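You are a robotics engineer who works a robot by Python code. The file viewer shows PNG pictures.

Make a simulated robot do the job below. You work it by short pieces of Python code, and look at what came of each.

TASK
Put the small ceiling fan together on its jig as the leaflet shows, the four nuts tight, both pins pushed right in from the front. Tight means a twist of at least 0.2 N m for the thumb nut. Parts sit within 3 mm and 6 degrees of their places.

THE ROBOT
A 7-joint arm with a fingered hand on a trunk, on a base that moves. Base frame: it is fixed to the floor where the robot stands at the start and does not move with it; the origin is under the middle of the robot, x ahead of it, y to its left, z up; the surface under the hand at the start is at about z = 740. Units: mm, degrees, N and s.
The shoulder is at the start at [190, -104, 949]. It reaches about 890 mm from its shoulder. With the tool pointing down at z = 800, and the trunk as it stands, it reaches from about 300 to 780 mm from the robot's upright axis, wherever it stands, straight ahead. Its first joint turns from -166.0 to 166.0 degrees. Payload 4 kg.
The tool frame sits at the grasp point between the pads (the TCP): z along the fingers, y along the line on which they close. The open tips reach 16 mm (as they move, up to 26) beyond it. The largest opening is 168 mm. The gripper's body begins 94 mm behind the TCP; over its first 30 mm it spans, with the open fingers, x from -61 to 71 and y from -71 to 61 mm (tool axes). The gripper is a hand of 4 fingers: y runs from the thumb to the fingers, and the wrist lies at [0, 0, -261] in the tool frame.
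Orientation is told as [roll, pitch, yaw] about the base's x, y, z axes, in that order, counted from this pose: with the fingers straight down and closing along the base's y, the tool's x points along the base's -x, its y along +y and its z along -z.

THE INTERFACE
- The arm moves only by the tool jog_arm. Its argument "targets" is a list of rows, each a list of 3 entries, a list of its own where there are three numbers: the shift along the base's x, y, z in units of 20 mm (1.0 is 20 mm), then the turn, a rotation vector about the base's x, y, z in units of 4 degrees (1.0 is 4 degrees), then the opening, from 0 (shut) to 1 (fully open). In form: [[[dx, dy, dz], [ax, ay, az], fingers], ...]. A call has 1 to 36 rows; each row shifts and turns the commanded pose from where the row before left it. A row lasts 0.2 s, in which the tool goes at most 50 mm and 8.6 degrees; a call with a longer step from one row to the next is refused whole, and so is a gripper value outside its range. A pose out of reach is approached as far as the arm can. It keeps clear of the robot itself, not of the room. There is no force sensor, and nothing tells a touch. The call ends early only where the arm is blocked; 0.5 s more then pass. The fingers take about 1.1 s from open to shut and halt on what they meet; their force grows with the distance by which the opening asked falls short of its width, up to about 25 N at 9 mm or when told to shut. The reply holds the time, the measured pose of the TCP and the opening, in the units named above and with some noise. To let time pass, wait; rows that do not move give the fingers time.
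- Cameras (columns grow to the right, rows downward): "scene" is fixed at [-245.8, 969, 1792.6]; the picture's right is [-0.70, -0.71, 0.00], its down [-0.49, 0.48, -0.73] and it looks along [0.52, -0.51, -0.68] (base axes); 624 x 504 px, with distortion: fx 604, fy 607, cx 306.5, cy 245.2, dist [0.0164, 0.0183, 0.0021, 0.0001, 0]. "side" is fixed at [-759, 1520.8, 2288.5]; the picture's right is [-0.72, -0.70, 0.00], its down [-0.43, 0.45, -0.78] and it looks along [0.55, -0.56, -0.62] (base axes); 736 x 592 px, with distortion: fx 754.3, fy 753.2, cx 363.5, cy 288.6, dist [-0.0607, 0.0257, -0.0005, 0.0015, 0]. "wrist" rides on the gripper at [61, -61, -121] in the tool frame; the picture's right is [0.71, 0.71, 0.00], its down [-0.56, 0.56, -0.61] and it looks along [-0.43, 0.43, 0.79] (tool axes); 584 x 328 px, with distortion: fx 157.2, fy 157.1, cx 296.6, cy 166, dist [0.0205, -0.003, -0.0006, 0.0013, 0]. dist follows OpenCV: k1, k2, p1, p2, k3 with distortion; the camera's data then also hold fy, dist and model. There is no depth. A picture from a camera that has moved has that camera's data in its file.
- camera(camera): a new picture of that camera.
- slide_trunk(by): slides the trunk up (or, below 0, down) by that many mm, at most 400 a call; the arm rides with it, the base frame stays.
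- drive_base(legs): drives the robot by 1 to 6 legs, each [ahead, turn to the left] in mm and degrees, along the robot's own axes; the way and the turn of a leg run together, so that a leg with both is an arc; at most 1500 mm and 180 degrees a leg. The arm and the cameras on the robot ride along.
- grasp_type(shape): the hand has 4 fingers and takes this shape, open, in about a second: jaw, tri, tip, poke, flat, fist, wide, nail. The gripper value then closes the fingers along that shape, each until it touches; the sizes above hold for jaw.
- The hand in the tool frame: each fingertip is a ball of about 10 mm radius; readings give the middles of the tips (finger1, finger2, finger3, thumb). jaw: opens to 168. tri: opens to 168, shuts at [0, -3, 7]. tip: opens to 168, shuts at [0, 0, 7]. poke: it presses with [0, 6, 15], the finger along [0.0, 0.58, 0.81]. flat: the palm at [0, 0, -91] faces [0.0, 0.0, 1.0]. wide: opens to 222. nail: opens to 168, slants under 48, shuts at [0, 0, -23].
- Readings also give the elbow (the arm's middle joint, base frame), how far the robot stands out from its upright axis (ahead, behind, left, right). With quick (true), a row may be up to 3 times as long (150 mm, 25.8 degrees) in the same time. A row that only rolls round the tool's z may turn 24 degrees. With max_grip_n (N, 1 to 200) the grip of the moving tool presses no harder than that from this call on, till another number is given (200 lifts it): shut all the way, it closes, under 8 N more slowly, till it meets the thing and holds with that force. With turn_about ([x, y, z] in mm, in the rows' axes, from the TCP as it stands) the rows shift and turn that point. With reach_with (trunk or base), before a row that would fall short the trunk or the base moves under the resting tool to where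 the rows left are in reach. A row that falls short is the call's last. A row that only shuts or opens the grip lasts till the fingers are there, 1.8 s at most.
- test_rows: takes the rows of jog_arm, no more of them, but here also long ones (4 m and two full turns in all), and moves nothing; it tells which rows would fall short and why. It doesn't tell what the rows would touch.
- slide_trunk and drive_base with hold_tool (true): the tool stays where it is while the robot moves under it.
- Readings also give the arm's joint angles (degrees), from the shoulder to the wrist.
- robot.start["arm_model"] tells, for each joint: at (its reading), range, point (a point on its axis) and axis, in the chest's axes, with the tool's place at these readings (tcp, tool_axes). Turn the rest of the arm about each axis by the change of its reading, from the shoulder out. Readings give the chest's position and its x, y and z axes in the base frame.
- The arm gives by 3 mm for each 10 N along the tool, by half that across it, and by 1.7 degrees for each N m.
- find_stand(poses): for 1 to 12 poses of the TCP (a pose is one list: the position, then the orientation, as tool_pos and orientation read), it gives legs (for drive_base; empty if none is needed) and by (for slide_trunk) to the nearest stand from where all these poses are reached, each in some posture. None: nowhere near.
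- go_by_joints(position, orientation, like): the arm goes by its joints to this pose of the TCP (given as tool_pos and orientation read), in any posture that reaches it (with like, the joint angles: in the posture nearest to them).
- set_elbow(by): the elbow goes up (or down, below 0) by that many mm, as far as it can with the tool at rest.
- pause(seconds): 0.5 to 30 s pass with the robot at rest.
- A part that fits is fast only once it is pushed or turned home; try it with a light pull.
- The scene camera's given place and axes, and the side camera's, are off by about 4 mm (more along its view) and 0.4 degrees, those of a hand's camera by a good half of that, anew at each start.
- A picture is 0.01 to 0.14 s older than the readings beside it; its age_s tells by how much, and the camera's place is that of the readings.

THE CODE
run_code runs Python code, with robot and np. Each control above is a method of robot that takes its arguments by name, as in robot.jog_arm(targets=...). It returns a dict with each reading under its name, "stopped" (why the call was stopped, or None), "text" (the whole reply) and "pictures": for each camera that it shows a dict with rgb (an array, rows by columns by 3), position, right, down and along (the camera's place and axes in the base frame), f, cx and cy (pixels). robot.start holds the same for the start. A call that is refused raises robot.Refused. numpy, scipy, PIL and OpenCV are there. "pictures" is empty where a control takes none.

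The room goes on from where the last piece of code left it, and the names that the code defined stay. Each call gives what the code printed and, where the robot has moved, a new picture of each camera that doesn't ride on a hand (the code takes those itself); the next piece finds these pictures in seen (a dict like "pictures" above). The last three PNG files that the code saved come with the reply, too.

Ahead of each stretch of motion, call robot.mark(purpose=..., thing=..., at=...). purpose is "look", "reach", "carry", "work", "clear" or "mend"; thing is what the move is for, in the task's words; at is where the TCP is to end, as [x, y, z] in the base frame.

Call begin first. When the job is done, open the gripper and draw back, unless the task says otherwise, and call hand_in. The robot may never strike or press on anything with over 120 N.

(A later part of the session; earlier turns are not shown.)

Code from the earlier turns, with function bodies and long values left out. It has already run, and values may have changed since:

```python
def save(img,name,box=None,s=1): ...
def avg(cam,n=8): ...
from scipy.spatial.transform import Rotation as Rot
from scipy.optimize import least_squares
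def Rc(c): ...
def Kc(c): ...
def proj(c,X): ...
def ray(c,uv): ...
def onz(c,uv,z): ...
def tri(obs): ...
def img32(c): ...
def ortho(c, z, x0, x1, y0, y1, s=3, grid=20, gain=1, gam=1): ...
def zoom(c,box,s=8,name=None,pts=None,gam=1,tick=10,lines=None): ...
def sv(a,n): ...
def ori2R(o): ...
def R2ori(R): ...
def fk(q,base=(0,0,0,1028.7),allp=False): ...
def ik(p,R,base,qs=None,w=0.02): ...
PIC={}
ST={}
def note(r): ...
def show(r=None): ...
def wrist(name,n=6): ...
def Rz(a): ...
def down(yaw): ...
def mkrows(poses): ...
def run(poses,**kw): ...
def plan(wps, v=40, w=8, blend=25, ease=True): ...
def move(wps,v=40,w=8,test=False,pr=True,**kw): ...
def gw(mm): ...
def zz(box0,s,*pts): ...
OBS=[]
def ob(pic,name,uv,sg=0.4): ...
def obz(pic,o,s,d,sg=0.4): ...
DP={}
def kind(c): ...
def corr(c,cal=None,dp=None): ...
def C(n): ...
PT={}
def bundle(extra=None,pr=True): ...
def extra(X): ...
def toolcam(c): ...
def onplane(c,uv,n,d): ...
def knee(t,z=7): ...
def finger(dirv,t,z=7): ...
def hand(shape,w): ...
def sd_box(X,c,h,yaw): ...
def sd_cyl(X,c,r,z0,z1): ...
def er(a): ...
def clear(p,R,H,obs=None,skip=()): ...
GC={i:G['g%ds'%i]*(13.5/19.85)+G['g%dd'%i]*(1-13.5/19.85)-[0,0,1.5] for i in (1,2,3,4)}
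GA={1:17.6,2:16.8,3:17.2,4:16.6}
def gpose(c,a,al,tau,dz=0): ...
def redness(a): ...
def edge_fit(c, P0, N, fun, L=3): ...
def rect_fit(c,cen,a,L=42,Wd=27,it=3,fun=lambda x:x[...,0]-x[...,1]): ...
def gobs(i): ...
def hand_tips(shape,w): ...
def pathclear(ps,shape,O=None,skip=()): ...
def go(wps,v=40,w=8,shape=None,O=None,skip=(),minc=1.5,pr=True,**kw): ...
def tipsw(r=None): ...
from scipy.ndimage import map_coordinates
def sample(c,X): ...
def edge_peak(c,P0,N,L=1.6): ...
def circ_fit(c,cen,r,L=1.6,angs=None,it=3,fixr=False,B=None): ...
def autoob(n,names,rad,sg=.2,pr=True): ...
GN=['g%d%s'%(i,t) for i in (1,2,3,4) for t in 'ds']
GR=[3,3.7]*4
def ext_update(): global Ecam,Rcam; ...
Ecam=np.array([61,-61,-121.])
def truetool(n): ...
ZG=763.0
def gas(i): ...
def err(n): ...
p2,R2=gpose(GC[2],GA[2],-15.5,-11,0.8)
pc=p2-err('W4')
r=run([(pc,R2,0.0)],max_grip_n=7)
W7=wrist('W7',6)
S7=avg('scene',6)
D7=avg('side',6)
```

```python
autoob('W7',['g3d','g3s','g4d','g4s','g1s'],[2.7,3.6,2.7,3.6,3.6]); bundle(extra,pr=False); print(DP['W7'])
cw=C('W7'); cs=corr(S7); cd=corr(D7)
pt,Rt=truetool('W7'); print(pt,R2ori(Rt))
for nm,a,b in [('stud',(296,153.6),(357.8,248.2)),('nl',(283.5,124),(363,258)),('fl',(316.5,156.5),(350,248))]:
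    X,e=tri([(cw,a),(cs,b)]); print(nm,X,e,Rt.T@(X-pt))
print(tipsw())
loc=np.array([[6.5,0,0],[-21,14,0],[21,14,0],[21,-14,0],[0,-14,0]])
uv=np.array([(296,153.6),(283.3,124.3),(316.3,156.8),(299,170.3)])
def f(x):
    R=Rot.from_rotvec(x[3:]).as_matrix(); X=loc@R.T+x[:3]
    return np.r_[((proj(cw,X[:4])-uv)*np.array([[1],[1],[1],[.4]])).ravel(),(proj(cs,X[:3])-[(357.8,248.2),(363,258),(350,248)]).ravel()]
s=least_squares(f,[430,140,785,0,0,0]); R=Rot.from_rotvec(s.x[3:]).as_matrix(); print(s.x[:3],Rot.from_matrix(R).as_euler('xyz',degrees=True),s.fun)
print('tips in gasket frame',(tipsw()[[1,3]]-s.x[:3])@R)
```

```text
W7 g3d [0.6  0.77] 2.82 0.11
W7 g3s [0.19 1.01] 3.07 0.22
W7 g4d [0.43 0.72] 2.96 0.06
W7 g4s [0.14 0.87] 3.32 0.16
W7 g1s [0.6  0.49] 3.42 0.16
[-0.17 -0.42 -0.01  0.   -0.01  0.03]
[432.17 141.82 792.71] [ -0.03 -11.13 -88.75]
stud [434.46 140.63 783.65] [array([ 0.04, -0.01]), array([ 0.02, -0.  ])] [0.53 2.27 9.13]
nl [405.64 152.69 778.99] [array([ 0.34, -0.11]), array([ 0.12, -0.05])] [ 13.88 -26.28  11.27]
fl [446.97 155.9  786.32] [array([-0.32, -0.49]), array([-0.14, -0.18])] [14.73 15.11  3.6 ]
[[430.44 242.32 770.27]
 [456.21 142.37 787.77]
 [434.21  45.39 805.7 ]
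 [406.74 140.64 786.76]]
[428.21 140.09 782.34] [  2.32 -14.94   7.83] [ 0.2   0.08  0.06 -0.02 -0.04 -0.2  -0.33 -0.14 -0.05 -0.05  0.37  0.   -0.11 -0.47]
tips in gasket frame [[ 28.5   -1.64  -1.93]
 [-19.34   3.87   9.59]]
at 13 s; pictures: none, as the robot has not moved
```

```python
r=note(robot.pause(seconds=1.0)); show(r)
W8=wrist('W8',4)
sv(np.hstack([zoom(C('W7'),(240,100,350,200),7),zoom(C('W8'),(240,100,350,200),7)]),'z1.png')
```

```text
t 14.3 pos [432.2, 142.6, 792.3] ori [0.0, -11.1, -88.7] w 34.5 stop None
   q [38.0, -104.4, 21.4, 123.0, 6.6, 45.5, 60.9] tips [[96.9, -0.1, 5.0], [0.1, 24.1, 4.6], [-98.0, -0.1, 5.4], [-0.3, -25.4, 5.7]] trunk [-513.0, 77.0]
   cmd [431.58 141.48 793.83] [  0.   -11.   -88.84] meas-cmd [ 0.62  1.12 -1.53]
at 14 s; pictures: scene, side, z1.png
```

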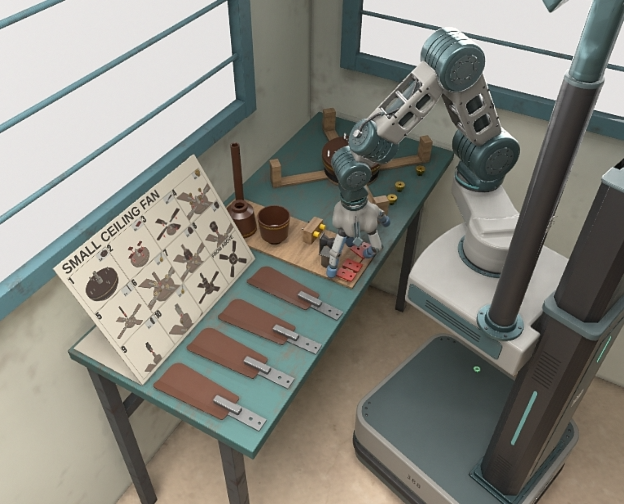

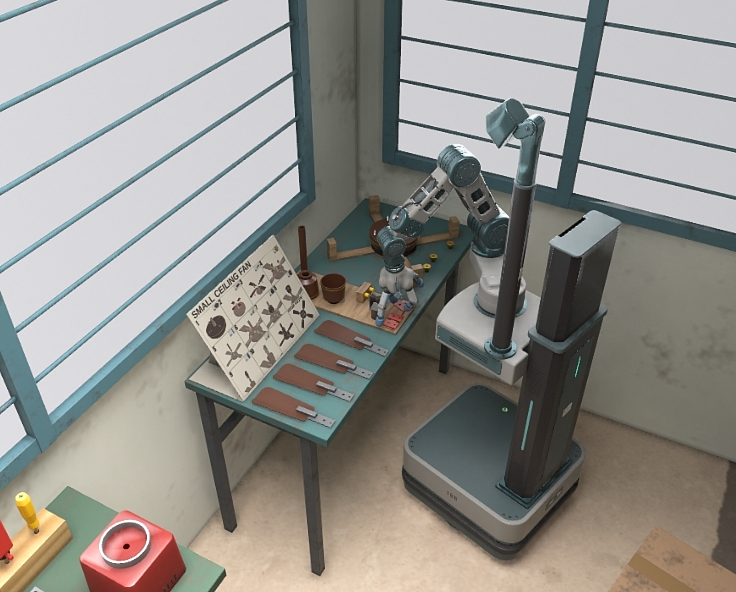

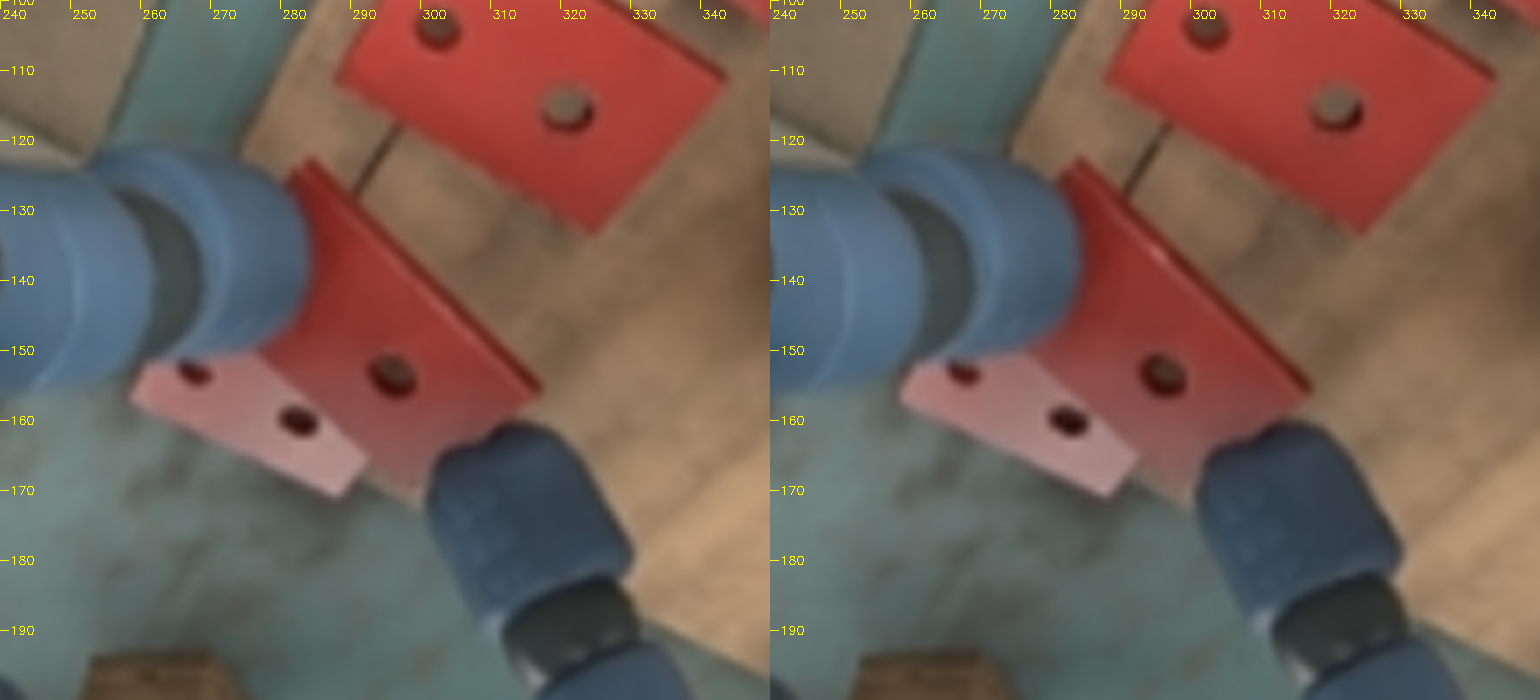

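```python
def samp2(c,uv):
    im=img32(c); return np.stack([map_coordinates(im[...,k],[uv[...,1],uv[...,0]],order=3,mode='nearest') for k in range(3)],-1)
def meas_edges(c,X,Tn,mode,L=1.8):
    u=proj(c,X); t=proj(c,X+Tn*.2)-u; t/=np.linalg.norm(t,axis=1)[:,None]; n=np.c_[-t[:,1],t[:,0]]
    s=np.linspace(-L,L,37); v=sum(samp2(c,u[:,None]+n[:,None]*s[None,:,None]+t[:,None]*k) for k in(-.5,0,.5))/3
    o=np.zeros(len(X)); 
    for i in range(len(X)):
        if mode[i]=='dark':
            g=-v[i,:,0]; g=g-g.min(); sm=s
        else:
            g=np.linalg.norm(np.diff(v[i],axis=0),axis=1); sm=(s[1:]+s[:-1])/2
        w=np.maximum(g-.6*g.max(),0); o[i]=(w*sm).sum()/(w.sum()+1e-9)
    return u+n*o[:,None],n
def seg(a,b,n,mode='edge'):
    a,b=np.array(a,float),np.array(b,float); t=(b-a)/np.linalg.norm(b-a); return [(a+(b-a)*s,t,mode) for s in np.linspace(0,1,n)]
def circ(c,r,n=12,a0=0,a1=360,mode='edge'):
    return [(np.array(c,float)+r*er(a),er(a+90),mode) for a in np.linspace(a0,a1,n,endpoint=(a1-a0<360))]
def fitpose(c,E,p,R,pts=(),prior=None,it=5,L=1.8,sg=.15):
    X=np.array([e[0] for e in E]); Tn=np.array([e[1] for e in E]); mode=[e[2] for e in E]; p=np.array(p,float)
    for _ in range(it):
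        q,n=meas_edges(c,X@R.T+p,Tn@R.T,mode,L)
        def f(x):
            RR=Rot.from_rotvec(np.radians(x[3:])).as_matrix()@R; pp=p+x[:3]
            r=[((proj(c,X@RR.T+pp)-q)*n).sum(1)/sg]
            for (cc,Xl,uv,s_) in pts: r.append((proj(cc,RR@np.array(Xl,float)+pp)-uv)/s_)
            if prior: r.append(prior(pp,RR))
            return np.concatenate(r)
        s=least_squares(f,np.zeros(6),loss='soft_l1'); p=p+s.x[:3]; R=Rot.from_rotvec(np.radians(s.x[3:])).as_matrix()@R
    cov=np.linalg.inv(s.jac.T@s.jac+1e-9*np.eye(6))
    return p,R,s.fun[:len(X)]*sg,np.sqrt(np.diag(cov))
def eul(R): return Rot.from_matrix(R).as_euler('xyz',degrees=True)
GT=2.5
def gedges(t=GT): return seg((-18,14,-t/2),(18,14,-t/2),12,'dark')+seg((-4,-14,0),(14,-14,0),7)+seg((21,7,0),(21,12,0),4)+circ((6.5,0,0),3.5,14)
DP['W8']=DP['W7']; cw=C('W8')
# check of the method on the resting third gasket
E3=seg((-18,14,-GT/2),(18,14,-GT/2),12,'dark')+seg((-18,-14,0),(18,-14,0),9)+seg((21,-11,0),(21,11,0),7)+seg((-21,-11,0),(-21,11,0),7)+circ((6.5,0,0),3.5,14)+circ((-13.5,0,0),2.7,10)
for n in ('W4','W5','W8'):
  for i in (3,):
    p,R,res,sd=fitpose(C(n),E3,GC[i]+[0,0,1.2],Rz(GA[i])); print(n,p-GC[i]-[0,0,1.2],eul(R),res.std().round(2),sd)
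pg,Rg,res,sd=fitpose(cw,gedges(),s.x[:3],Rot.from_rotvec(s.x[3:]).as_matrix()); print(pg,eul(Rg),res.round(1),sd)
spts=[(cs,(6.5,0,0),(357.8,248.2),.3),(cs,(-21,14,0),(363,258),.5),(cs,(21,14,0),(350,248),.5)]
pg,Rg,res,sd=fitpose(cw,gedges(),pg,Rg,pts=spts); print(pg,eul(Rg),res.std(),sd)
def outline(p,R,L=21,Wd=14):
    o=[np.array([[-L,-Wd,0],[L,-Wd,0],[L,Wd,0],[-L,Wd,0],[-L,-Wd,0]])]+[np.array([[x,0,0]+r*er(a) for a in range(0,361,20)]) for x,r in((6.5,3.6),(-13.5,2.7))]
    return [x@R.T+p for x in o]
sv(np.hstack([zoom(cw,(260,110,330,185),11,lines=outline(pg,Rg)),zoom(cs,(340,232,375,269.5),22,lines=outline(pg,Rg))[:825]]),'z1.png')
```

```text
W4 [-0.62  0.78  1.98] [ 1.43  0.48 16.44] 0.27 [0.15 0.16 0.42 0.47 0.66 0.3 ]
W5 [-0.49  0.73  1.4 ] [ 0.53  0.26 16.6 ] 0.23 [0.12 0.14 0.31 0.36 0.52 0.27]
W8 [-0.72  0.95  2.06] [ 3.12  0.52 16.73] 0.32 [0.16 0.19 0.52 0.48 0.79 0.33]
[425.27 144.33 787.93] [ 3.23 -8.84  3.64] [-0.2  1.3 -0.1  0.1 -0.   0.   0.4  0.2  0.1 -0.   0.   0.   0.2  0.2 -1.3 -1.2  0.2  0.1  0.2  0.3 -0.2 -1.2  0.5  0.1  0.3  0.4  0.3  0.4  0.1
 -0.   0.1  0.1  0.   0.  -0.2 -0.1  0. ] [0.67 0.87 1.27 0.97 2.51 1.46]
[425.64 143.75 787.08] [  2.47 -10.83   4.88] 0.4727694510478236 [0.61 0.76 1.1  0.9  2.25 1.34]
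at 14 s; pictures: z1.png
```

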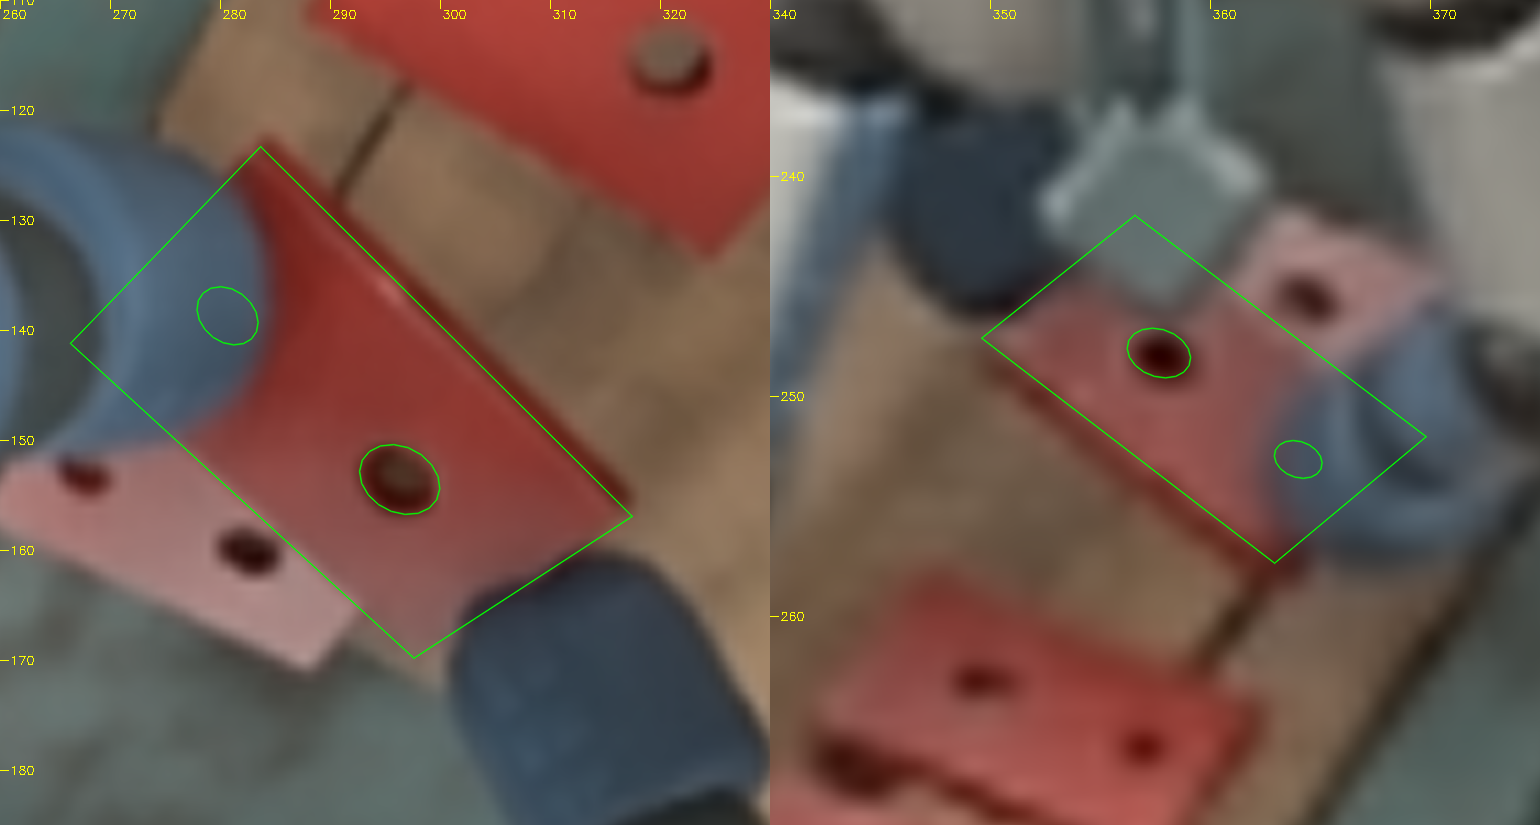

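```python
def hand(shape,w,idle=None):
    t=w/2+9.2; o=[]
    o+=finger((0,1),t)+finger((0,-1),t)
    if shape=='tip': o+=finger((1,0),123,-12)+finger((-1,0),123,-12)
    elif shape=='tipc': o+=finger((1,0),97,5)+finger((-1,0),97,5)
    elif shape=='tipa': o+=finger((1,0),97,5)+finger((-1,0),97,5)+finger((1,0),123,-12)+finger((-1,0),123,-12)
    else: o+=finger((1,0),t)+finger((-1,0),t)
    for a in range(0,360,30): o.append([38*np.cos(np.radians(a)),38*np.sin(np.radians(a)),-113,22])
    o+=[[0,0,-130,38],[0,0,-170,36],[0,0,-210,40],[0,0,-261,55],[68,-68,-130,20],[45,-45,-135,10]]
    return np.array(o)
def pathclear(ps,shape,O=None,skip=()):
    return min(clear(p,R,hand(shape,ST.get('held') or g*168),O,skip)[0]+(i,) for i,(p,R,g) in enumerate(ps))
ST['held']=32
pt,Rt=truetool('W8')
pg0=np.array([426.8,142,784.6]); Rg0=Rot.from_euler('xyz',[2.4,-12.5,6.2],degrees=True).as_matrix()
HP,HR=Rt.T@(pg0-pt),Rt.T@Rg0   # part in tool frame
def tool_for(p,R): Rt=R@HR.T; return p-Rt@HP,Rt
MC=np.array([np.mean([PT[k][i] for k in ['studFRtop','studFLtop','studBLtop','studBRtop','dFR','dFL','dBL','dBR']]) for i in (0,1)]); M3=np.r_[MC,0]; print(MC,PT['shaftTop'],PT['studBLtop'],PT['dBL'])
JA=16.5
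pp,Rp=tool_for(M3+65.7*er(JA+45)+[0,0,818],Rz(JA+45)); print(pp,R2ori(Rp))
for w in (32,48): print(clear(pp,Rp,hand('tipa',w))[:4])
robot.mark(purpose='carry',thing='gasket',at=pp.round(1).tolist())
c0=ST['cp']
Rm=Rot.from_matrix([ST['cR'],Rp]).mean(weights=[.15,.85]).as_matrix()
wp=[(c0+[0,0,75],None,None),([560,40,905],Rot.from_matrix([ST['cR'],Rp]).mean(weights=[.55,.45]).as_matrix(),None),(pp+[0,0,88],Rp,None),(pp+[0,0,32],None,None)]
print(pathclear(plan(wp,10,3),'tipc')); print(robot.test_rows(targets=mkrows(plan(wp,30)))['text'])
```

```text
[ 700.41 -122.18] [ 700.2  -122.32  872.65] [734.71 -58.68 826.02] [725.23 -76.38 819.82]
[735.43 -58.55 824.71] [-12.65 -14.34 -30.94]
[(np.float64(-1.6), 'motor'), (np.float64(11.6), 'stud0'), (np.float64(12.1), 'shaft'), (np.float64(17.7), 'collar')]
[(np.float64(4.6), 'motor'), (np.float64(10.3), 'shaft'), (np.float64(11.8), 'collar'), (np.float64(19.4), 'stud0')]
(np.float64(5.7), 'shackle', 11)
every row is in reach
fingertips at the last pose, as now bent (base frame): [[655.0, -12.0, 827.0], [749.0, -41.0, 846.0], [817.0, -109.0, 876.0], [722.0, -81.0, 856.0]]
at 14 s; pictures: scene, side
```

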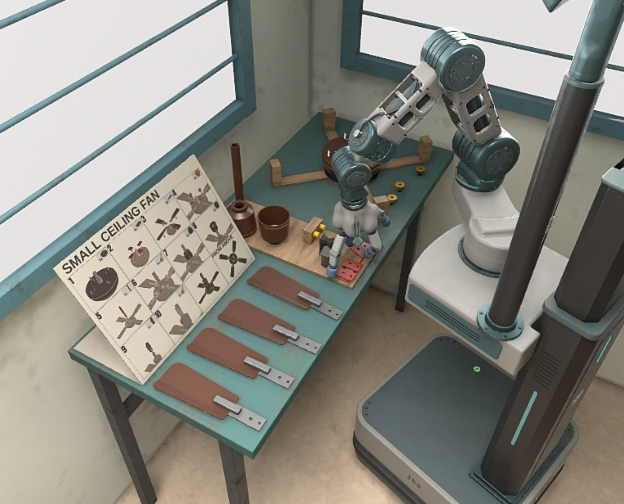

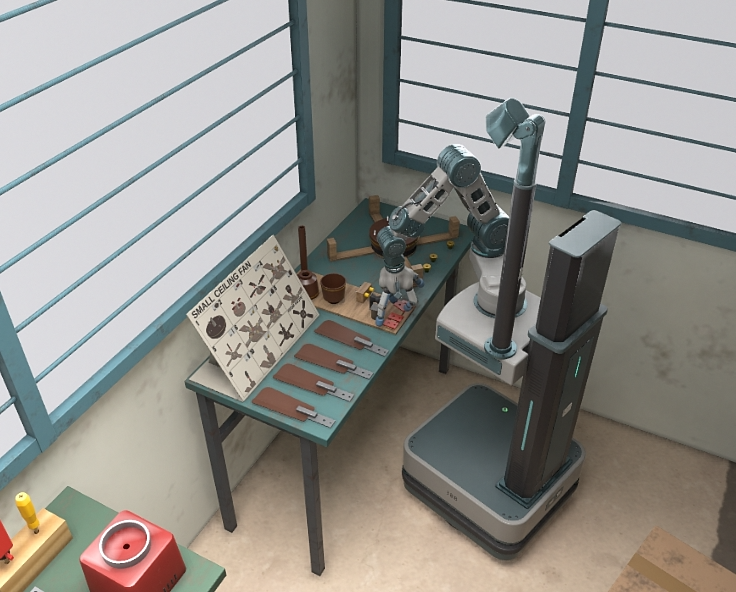

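```python
wp[0]=(c0+[-6,-6,75],None,None)
go(wp,v=[25,35,35,20],shape='tipc')
W9=wrist('W9',8); S9=avg('scene',8); D9=avg('side',6)
pt,Rt=truetool('W9'); pg,Rg=pt+Rt@HP,Rt@HR
MP=['studFRtop','studFLtop','studBLtop','studBRtop','dFR','dFL','dBL','dBR','shaftTop','collar']
zoom(C('W9'),(200,60,380,220),8,'z1.png',pts=[PT[k] for k in MP],lines=outline(pg,Rg),gam=.75)
zoom(corr(S9),(300,110,390,180),14,'z2.png',pts=[PT[k] for k in MP],lines=outline(pg,Rg),gam=.75)
```

```text
clearance (np.float64(8.1), 'shackle', 12)
t 18.3 pos [734.3, -59.5, 857.4] ori [-12.6, -14.3, -31.2] w 34.5 stop None
   q [35.7, -57.1, 35.0, 88.5, 33.1, 53.6, -63.2] tips [[96.9, -0.1, 5.0], [0.1, 24.1, 4.6], [-98.0, -0.1, 5.4], [-0.3, -25.4, 5.7]] trunk [-513.0, 77.0]
   cmd [735.43 -58.55 856.71] [-12.65 -14.34 -30.94] meas-cmd [-1.13 -0.95  0.69]
at 18 s; pictures: scene, side, z1.png, z2.png
```

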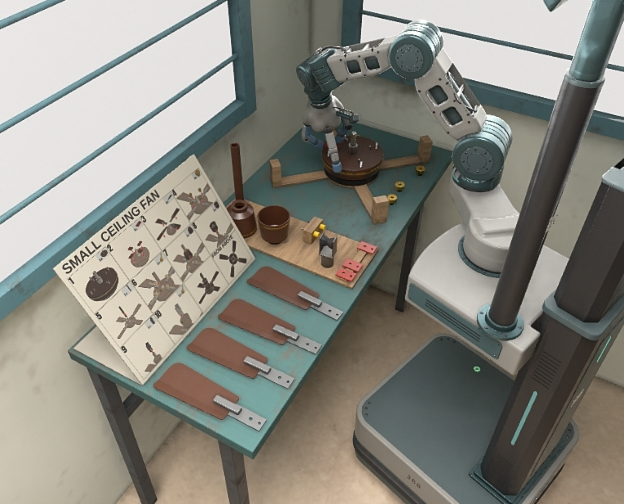

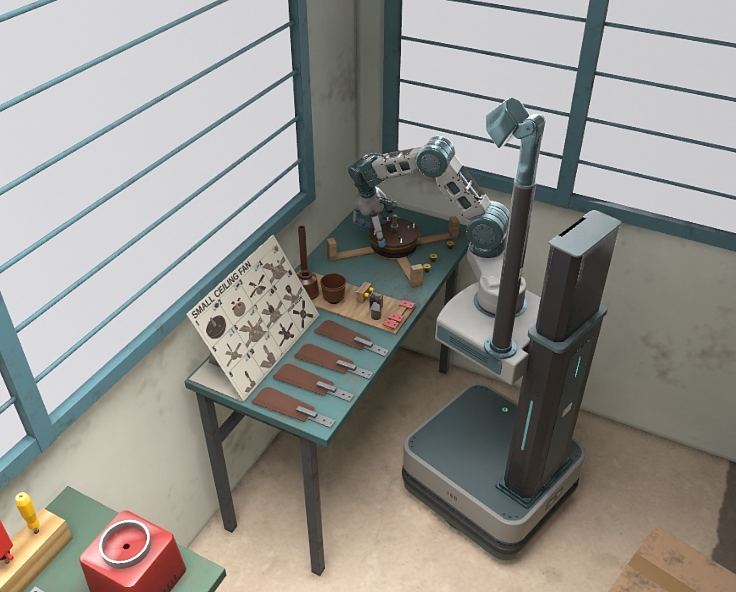

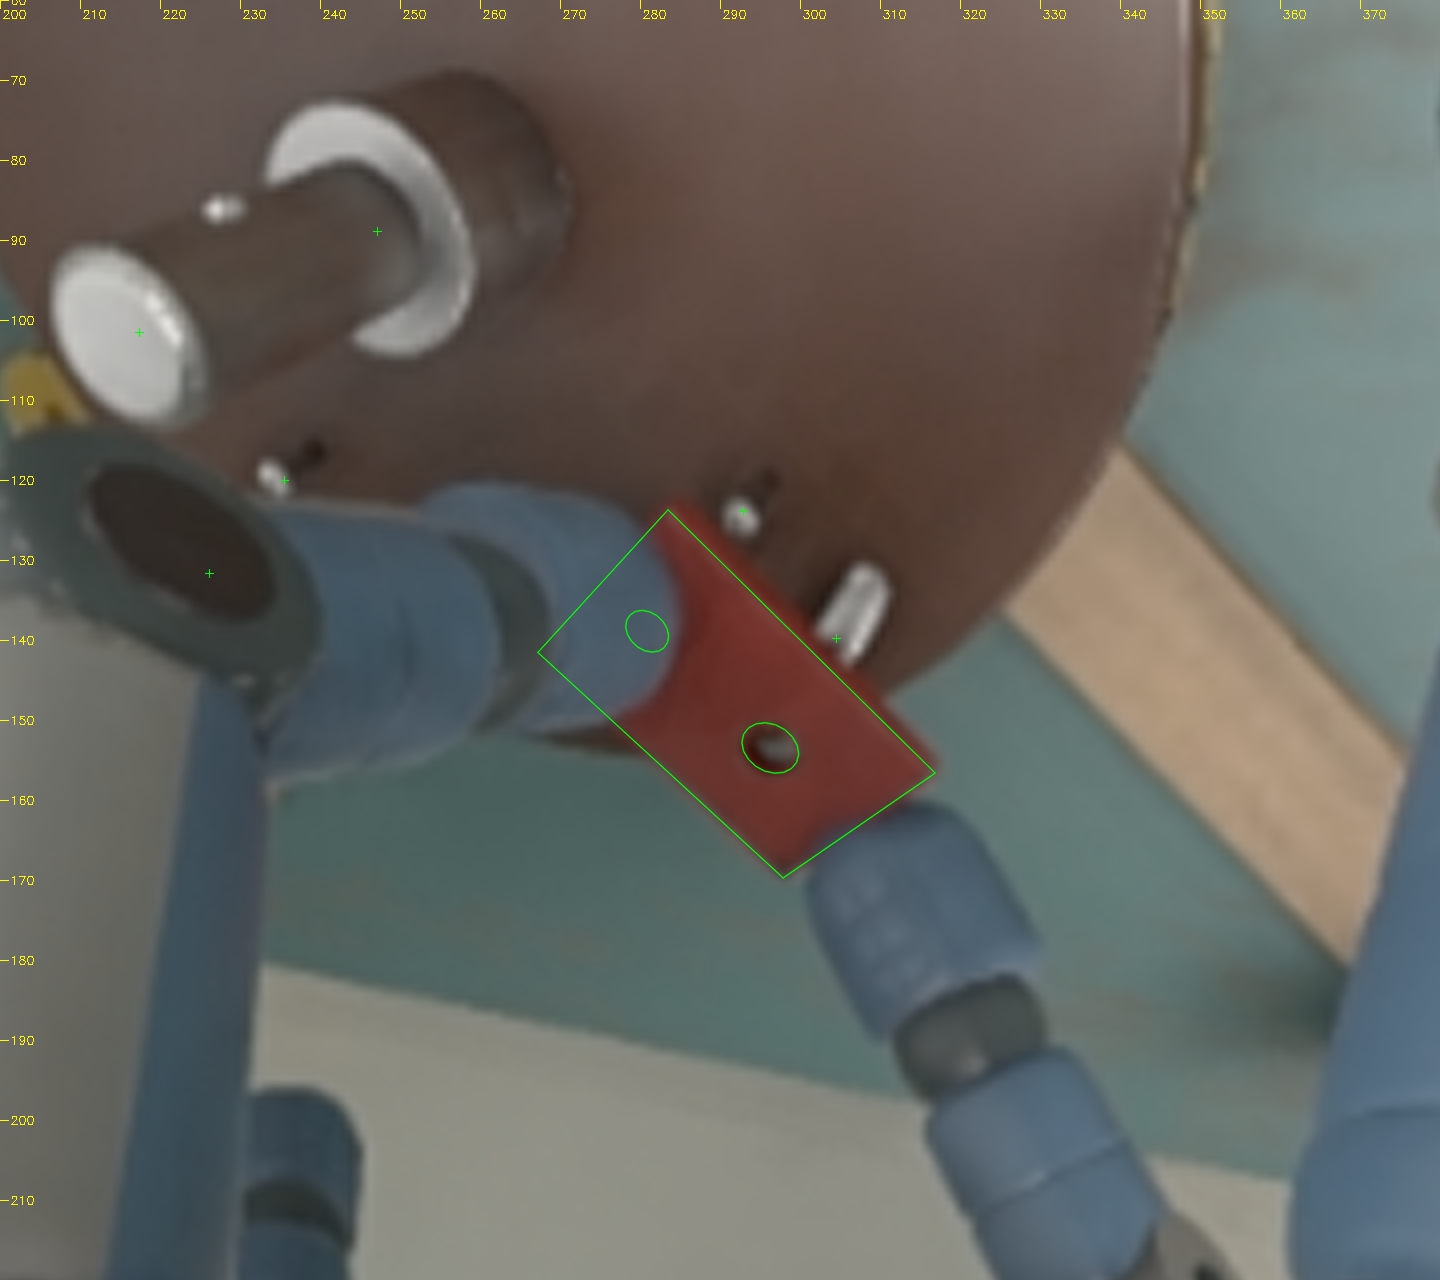

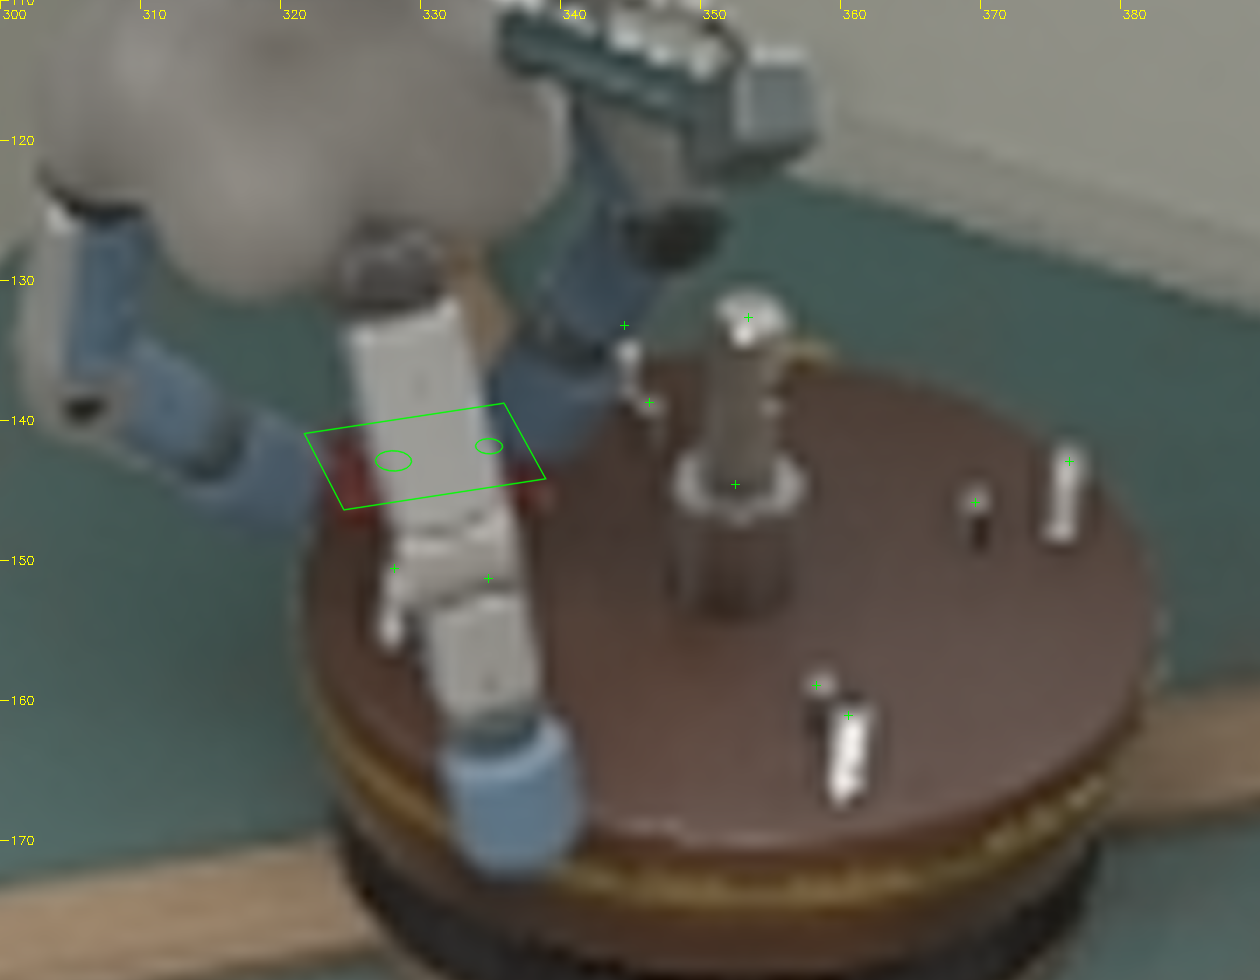

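```python
def meas_edges(c,X,Tn,mode,L=1.8):
    u=proj(c,X); t=proj(c,X+Tn*.2)-u; t/=np.linalg.norm(t,axis=1)[:,None]; n=np.c_[-t[:,1],t[:,0]]
    s=np.linspace(-L,L,37); v=sum(samp2(c,u[:,None]+n[:,None]*s[None,:,None]+t[:,None]*k) for k in(-.5,0,.5))/3
    o=np.zeros(len(X)); 
    for i in range(len(X)):
        if mode[i]=='red':
            a,b=v[i,:3].mean(0),v[i,-3:].mean(0); flip=redness(a)>redness(b)
            bg,fg=(b,a) if flip else (a,b)
            co=np.linalg.lstsq(np.c_[bg,fg],v[i].T,rcond=None)[0][0]; fr=np.clip(co,-.2,1.2).mean()
            o[i]=L-2*L*fr if flip else -L+2*L*fr; continue
        if mode[i]=='lin':
            a,b=v[i,:3].mean(0),v[i,-3:].mean(0); fr=np.clip((v[i]-b)@(a-b)/((a-b)@(a-b)),-.2,1.2).mean(); o[i]=-L+2*L*fr; continue
        if mode[i]=='dark':
            g=-v[i,:,0]; g=g-g.min(); sm=s
        else:
            g=np.linalg.norm(np.diff(v[i],axis=0),axis=1); sm=(s[1:]+s[:-1])/2
        w=np.maximum(g-.6*g.max(),0); o[i]=(w*sm).sum()/(w.sum()+1e-9)
    return u+n*o[:,None],n
def sil(c,p,R,L,Wd,T,ranges):
    cl=R.T@(c['position']-p); E=[]
    for nm,(a,b,n) in ranges.items():
        if nm=='l': z=-T if cl[1]>Wd/2 else 0; E+=seg((a,Wd/2,z),(b,Wd/2,z),n,'red')
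        if nm=='r': z=-T if cl[1]<-Wd/2 else 0; E+=seg((a,-Wd/2,z),(b,-Wd/2,z),n,'red')
        if nm[0]=='f': z=-T if cl[0]>L/2 else 0; E+=seg((L/2,a,z),(L/2,b,z),n,'red')
        if nm[0]=='n': z=-T if cl[0]<-L/2 else 0; E+=seg((-L/2,a,z),(-L/2,b,z),n,'red')
    return E
full=dict(l=(-18,18,10),r=(-18,18,10),f=(-11,11,7),n=(-11,11,7))
autoob('W5',['g3d','g3s','g1s','g1d'],[2.7,3.6,3.6,2.7],pr=False)
for n in ('W2','W3','W4','W5','W8'):
  for i in (3,4):
    c=C(n); p=GC[i]+[0,0,1.2]; R=Rz(GA[i]); E=sil(c,p,R,42,28,2.5,full)
    X=np.array([e[0] for e in E]); Tn=np.array([e[1] for e in E])
    if proj(c,X@R.T+p)[:,1].min()<4: continue
    q,nn=meas_edges(c,X@R.T+p,Tn@R.T,['red']*len(E),2.6)
    Y=np.array([(onz(c,qq,ZG+x[2])-p)@R for qq,x in zip(q,X)])
    l,r_,f_,n_=np.median(Y[:10,1]),np.median(Y[10:20,1]),np.median(Y[20:27,0]),np.median(Y[27:,0])
    print(n,i,np.round([l,r_,f_,n_],2),'W %.2f L %.2f'%(l-r_,f_-n_),X[[0,10,20,27],2],(R.T@(c['position']-p)).round(0))
cw=C('W9')
print(circ_fit(cw,PT['shaftTop']+[0,0,1],6.6,L=1.5,angs=range(-70,100,10)), circ_fit(cw,PT['collar'],13,L=2.5,angs=list(range(70,260,10))))
zoom(cw,(265,112,325,175),18,'z1.png',gam=.6)
```

```text
W2 3 [ 14.26 -15.73  21.96 -21.78] W 29.98 L 43.75 [ 0.  -2.5  0.  -2.5] [ -49. -110.  302.]
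W3 3 [ 13.92 -14.89  21.19 -22.14] W 28.81 L 43.33 [ 0.  -2.5  0.  -2.5] [-87. -56. 237.]
W3 4 [ 14.22 -15.32  21.35 -22.25] W 29.54 L 43.59 [ 0.  -2.5  0.  -2.5] [-87. -92. 237.]
W4 3 [ 14.35 -13.57  21.35 -21.3 ] W 27.92 L 42.65 [-2.5  0.   0.  -2.5] [-35.  60. 131.]
W4 4 [ 14.03 -14.05  21.43 -21.45] W 28.08 L 42.89 [-2.5  0.   0.  -2.5] [-35.  24. 131.]
W5 3 [ 14.38 -13.54  21.33 -21.36] W 27.92 L 42.68 [-2.5  0.   0.  -2.5] [-33.  60. 111.]
W5 4 [ 14.1  -13.98  21.24 -21.4 ] W 28.08 L 42.63 [-2.5  0.   0.  -2.5] [-33.  24. 111.]
W8 3 [ 14.35 -13.74  21.31 -21.36] W 28.09 L 42.67 [-2.5  0.   0.  -2.5] [-32.  61. 135.]
W8 4 [ 14.17 -14.03  21.35 -21.51] W 28.19 L 42.86 [-2.5  0.   0.  -2.5] [-32.  25. 135.]
(array([ 701.75, -124.21,  873.65]), np.float64(6.5971114065891), np.float64(0.10640998532594119)) (array([ 701.37, -122.95,  833.66]), np.float64(13.243810269640814), np.float64(0.19795430751033571))
at 18 s; pictures: z1.png
```

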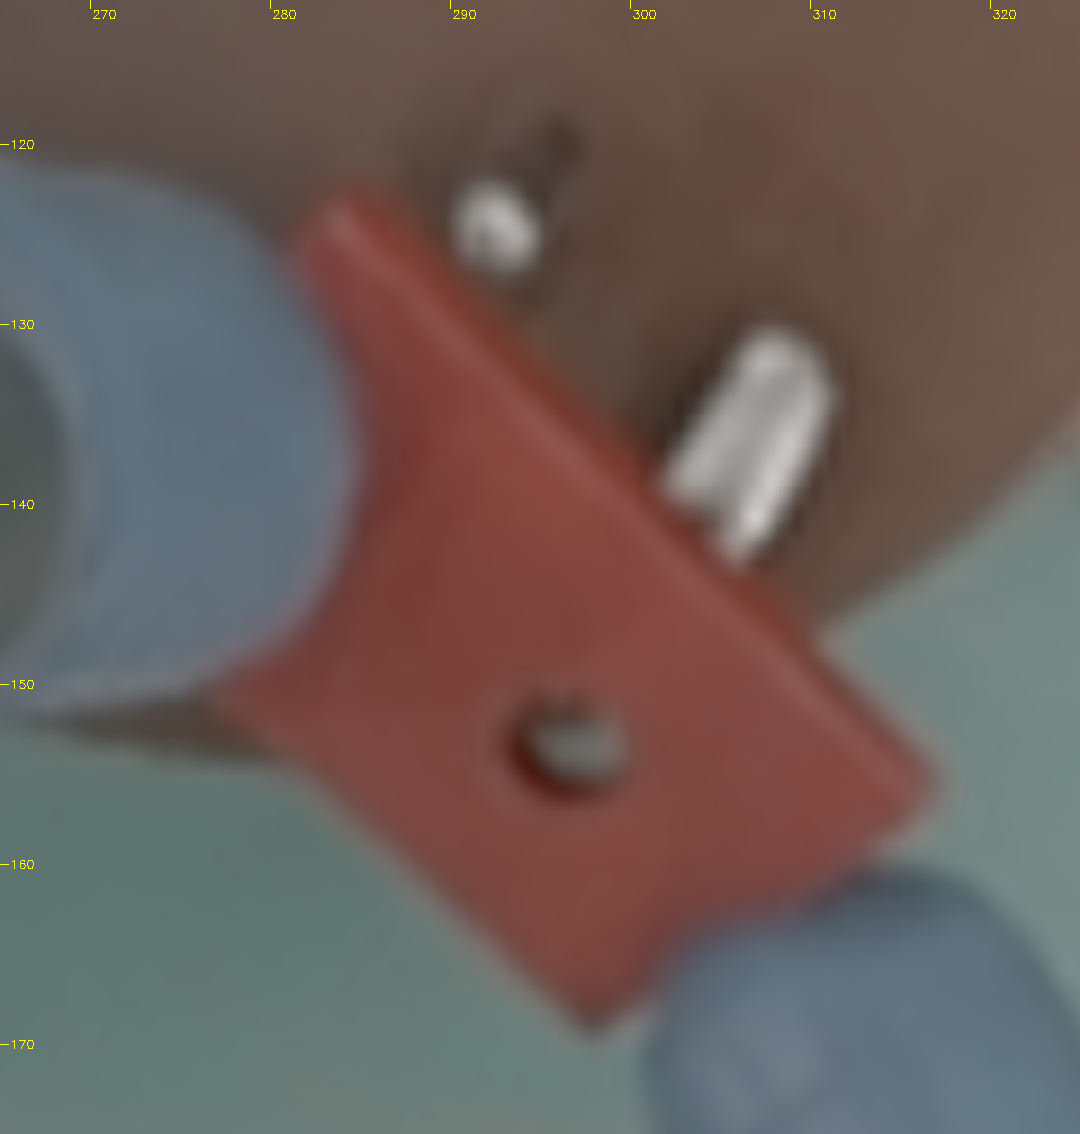

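```python
def setob(n,k,uv,sg):
    OBS[:]=[o for o in OBS if not(o[0]==n and o[1]==k)]; ob(n,k,uv,sg)
def blob(c,uv,r=3.5,sign=1):
    im=img32(c).mean(2)*sign; u,v=uv
    for _ in range(4):
        U,V=np.meshgrid(np.arange(-r,r+.01,.25)+u,np.arange(-r,r+.01,.25)+v); I=map_coordinates(im,[V,U],order=3); m=np.hypot(U-u,V-v)<=r
        ring=m&(np.hypot(U-u,V-v)>r-.7); b=np.median(I[ring]); w=np.clip((I-b)/(I[m].max()-b)-.3,0,.3)*m
        u,v=(w*U).sum()/w.sum(),(w*V).sum()/w.sum()
    return np.array([u,v])
OBS[:]=[(o[0],o[1],o[2],max(o[3],.6)) if o[1] in MP else o for o in OBS]
setob('W9','dBL',blob(cw,(292.5,124.5)),.2); setob('W9','dBR',blob(cw,(234.3,119.6),3),.3)
setob('W9','shaftTop',proj(cw,circ_fit(cw,PT['shaftTop']+[1,-1,1],6.6,L=1.5,angs=range(-70,100,10))[0]),.25)
setob('W9','collar',proj(cw,circ_fit(cw,PT['collar'],13,L=2.5,angs=list(range(70,260,10)))[0]),.25)
setob('W9','fBL',(308.2,133.6),.3); setob('S0','fBL',(328,155.7),.5); setob('W2','fBL',(276.2,208.6),.5)
setob('S0','fFL',(360.3,166.5),.5); setob('W2','fFL',(252.6,183.8),.5)
AN={'BL':45,'FL':135,'FR':225,'BR':315}
def motor_fit(X):
    d={k:X['d'+k] for k in AN}; cen=np.mean(list(d.values()),0)
    v=sum(Rz(-AN[k])@(d[k]-cen) for k in AN)/4; return cen,np.degrees(np.arctan2(v[1],v[0])),np.linalg.norm(v[:2])
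extra0=extra
def extra(X):
    r=list(extra0(X)); cen,a,rd=motor_fit(X)
    for k in AN:
        r+=list((X['d'+k]-cen-52*er(a+AN[k]))/.05)
        for nm in ('stud'+k+'top','f'+k):
            if nm in X: r+=list((X[nm]-cen-72*er(a+AN[k]))[:2]/.05)
    for nm in('shaftTop','collar'): r+=list((X[nm]-cen)[:2]/.05)
    zf=np.array([X['f'+k][2] for k in AN if 'f'+k in X]); r+=list((zf-zf.mean())/.1)
    for i in '1234':
        if 'g%sd'%i in X: r.append((np.linalg.norm(X['g%ss'%i]-X['g%sd'%i])-20)/.1)
    return np.array(r)
bundle(extra); print(motor_fit(PT),{k:PT[k] for k in MP+['fBL','g3d','pin1','nutA']})
cw=C('W9'); pt,Rt=truetool('W9'); print(pt,R2ori(Rt),err('W9'))
pg,Rg=pt+Rt@HP,Rt@HR
for n in ('W8','W9'):
    c=C(n); p_,R_=truetool(n); p,R=p_+R_@HP,R_@HR
    E=sil(c,p,R,42.7,28.05,2.5,dict(l=(-18,-2,6) if n=='W9' else (-18,18,12),r=(-2,17,8),f=(9,12,3),f2=(-12.5,-11,2),n=(10.5,12,3)))+circ((6.5,0,0),3.5,14)
    if n=='W9': E+=sil(c,p,R,42.7,28.05,2.5,dict(l=(13,19,4)))
    p,R,res,sd=fitpose(c,E,p,R,L=2.2); hp,hr=R_.T@(p-p_),R_.T@R
    print(n,pt+Rt@hp-pg,eul(Rt@hr),res.round(1),sd)
```

```text
{'wrist': array([ 2.15,  0.91,  1.81,  0.32, -0.3 ,  0.18]), 'scene': array([ -1.32,   1.69, -12.52,   0.31,   0.35,   0.41]), 'side': array([-0.43,  0.17, -1.59, -0.09,  0.18, -0.07])}
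D0 rms 0.2 None []
S0 rms 0.29 None [('shFR', array([ 0.1, -1.5]))]
W0 rms 0.23 [ 0.04  0.22 -0.02  0.01  0.01 -0.04] []
W1 rms 0.14 [-0.02  0.03 -0.11 -0.01  0.    0.  ] []
W2 rms 0.13 [0.07 0.02 0.16 0.01 0.03 0.04] []
W3 rms 0.12 [-0.1  -0.17  0.21  0.01 -0.01  0.  ] []
W4 rms 0.08 [ 0.42  0.29  0.15 -0.01  0.03 -0.03] []
W5 rms 0.07 [-0.02  0.03  0.06  0.   -0.   -0.01] []
W7 rms 0.15 [-0.14 -0.39  0.04 -0.   -0.01  0.03] []
W9 rms 0.21 [-0.18 -0.13 -0.61  0.   -0.03  0.  ] []
(array([ 700.17, -121.4 ,  821.3 ]), np.float64(16.437013031884717), np.float64(52.00334903395253)) {'studFRtop': array([ 665.75, -184.64,  827.88]), 'studFLtop': array([636.94, -86.98, 827.78]), 'studBLtop': array([734.6 , -58.16, 827.73]), 'studBRtop': array([ 763.41, -155.83,  827.78]), 'dFR': array([ 675.31, -167.08,  821.3 ]), 'dFL': array([654.5 , -96.54, 821.3 ]), 'dBL': array([725.04, -75.72, 821.3 ]), 'dBR': array([ 745.85, -146.27,  821.3 ]), 'shaftTop': array([ 700.16, -121.41,  875.81]), 'collar': array([ 700.19, -121.39,  835.34]), 'fBL': array([734.6 , -58.17, 810.78]), 'g3d': array([407.99, 170.75, 763.08]), 'pin1': array([556.75, 143.02, 779.56]), 'nutA': array([ 551.98, -255.59,  763.28])}
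[736.95 -59.22 856.47] [-12.68 -14.29 -31.05] [ 1.52 -0.67 -0.23]
W8 [-0.18  0.74  0.45] [-3.07 -0.29 61.64] [-0.2  0.   0.1  0.2  0.4  0.2  0.1  0.   0.   0.   0.1  0.2  0.2  1.7 -2.   0.6  0.3  0.3 -0.  -0.1  0.3  0.2 -0.  -0.1  0.2 -0.   0.  -0.  -0.
  0.3  0.4  0.6  0.7  0.5  0.3  0.2  0.  -0.2 -0.2 -0.3 -0.2 -0.1] [0.24 0.33 0.53 0.56 0.98 0.47]
W9 [-0.23  0.45 -0.29] [-2.42 -0.79 60.21] [-0.2  0.6  0.1 -0.1  0.3  1.  -0.5 -0.1 -0.1  0.   0.   0.   0.1  0.1  0.1  0.  -0.1 -0.1  0.  -0.2  0.1  0.2  0.5  0.3  0.1  0.5  0.8  1.1  1.
  0.9  0.7  0.3  0.4  0.7  0.7  0.5 -0.1 -0.  -0.  -0.1] [0.37 0.11 0.51 0.67 0.6  0.41]
at 18 s; pictures: none, as the robot has not moved
```

```python
pg=pg+[-.2,.6,0]; Rg=Rot.from_euler('xyz',[-2.6,-.5,61.0],degrees=True).as_matrix()
HP,HR=Rt.T@(pg-pt),Rt.T@Rg
cen,JA,_=motor_fit(PT); MC=cen[:2]; M3=np.r_[MC,0]; ZM=810
def cmd_for(n,p,R):
    # command that brings the tool truly to (p,R), given what picture n showed
    pt,Rt=truetool(n); cp,cR=PIC[n]['cmd']; return cp+(p-pt),R@Rt.T@cR
def seat(k,z,r=65.5): return M3+r*er(JA+AN[k])+[0,0,z],Rz(JA+AN[k])
pp,Rp=cmd_for('W9',*tool_for(*seat('BL',834.5))); print(pp)
go([(pp,Rp,None)],v=8)
Wa=wrist('W10',8)
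def pins_lines(k):
    o=[]
    for rr,r,z1 in((72,3,828),(52,2,822)):
        c=M3+rr*er(JA+AN[k])
        o+=[np.array([c+r*er(a)+[0,0,z] for a in range(0,361,20)]) for z in(ZM,z1)]
    return o
def look(n,k,box=(225,85,335,180),s=11,name='z1.png',ol=outline):
    pt,Rt=truetool(n); pg,Rg=pt+Rt@HP,Rt@HR; print('part',pg,eul(Rg),'off seat',(pg-seat(k,0)[0])@seat(k,0)[1])
    a=zoom(C(n),box,s,lines=ol(pg,Rg)+pins_lines(k),gam=.7,pts=[PT[x] for x in MP]); 
    b=zoom(C(n),(282,138,312,168),int((box[3]-box[1])*s/30)+1,gam=.7)[:a.shape[0],:]
    sv(np.hstack([a,b]),name)
look('W10','BL',box=(205,85,335,180),s=8)
```

```text
[734.1  -57.98 841.34]
t 19.2 pos [733.4, -58.7, 841.6] ori [-13.1, -11.5, -30.5] w 34.5 stop None
   q [35.4, -55.6, 37.2, 87.5, 30.6, 54.4, -63.2] tips [[96.9, -0.1, 5.0], [0.1, 24.1, 4.6], [-98.0, -0.1, 5.4], [-0.3, -25.4, 5.7]] trunk [-513.0, 77.0]
   cmd [734.1  -57.98 841.34] [-13.25 -11.76 -30.35] meas-cmd [-0.7  -0.72  0.26]
part [728.85 -63.9  833.96] [ 0.07 -0.07 61.47] off seat [ -1.28   2.31 833.96]
at 19 s; pictures: scene, side, z1.png
```

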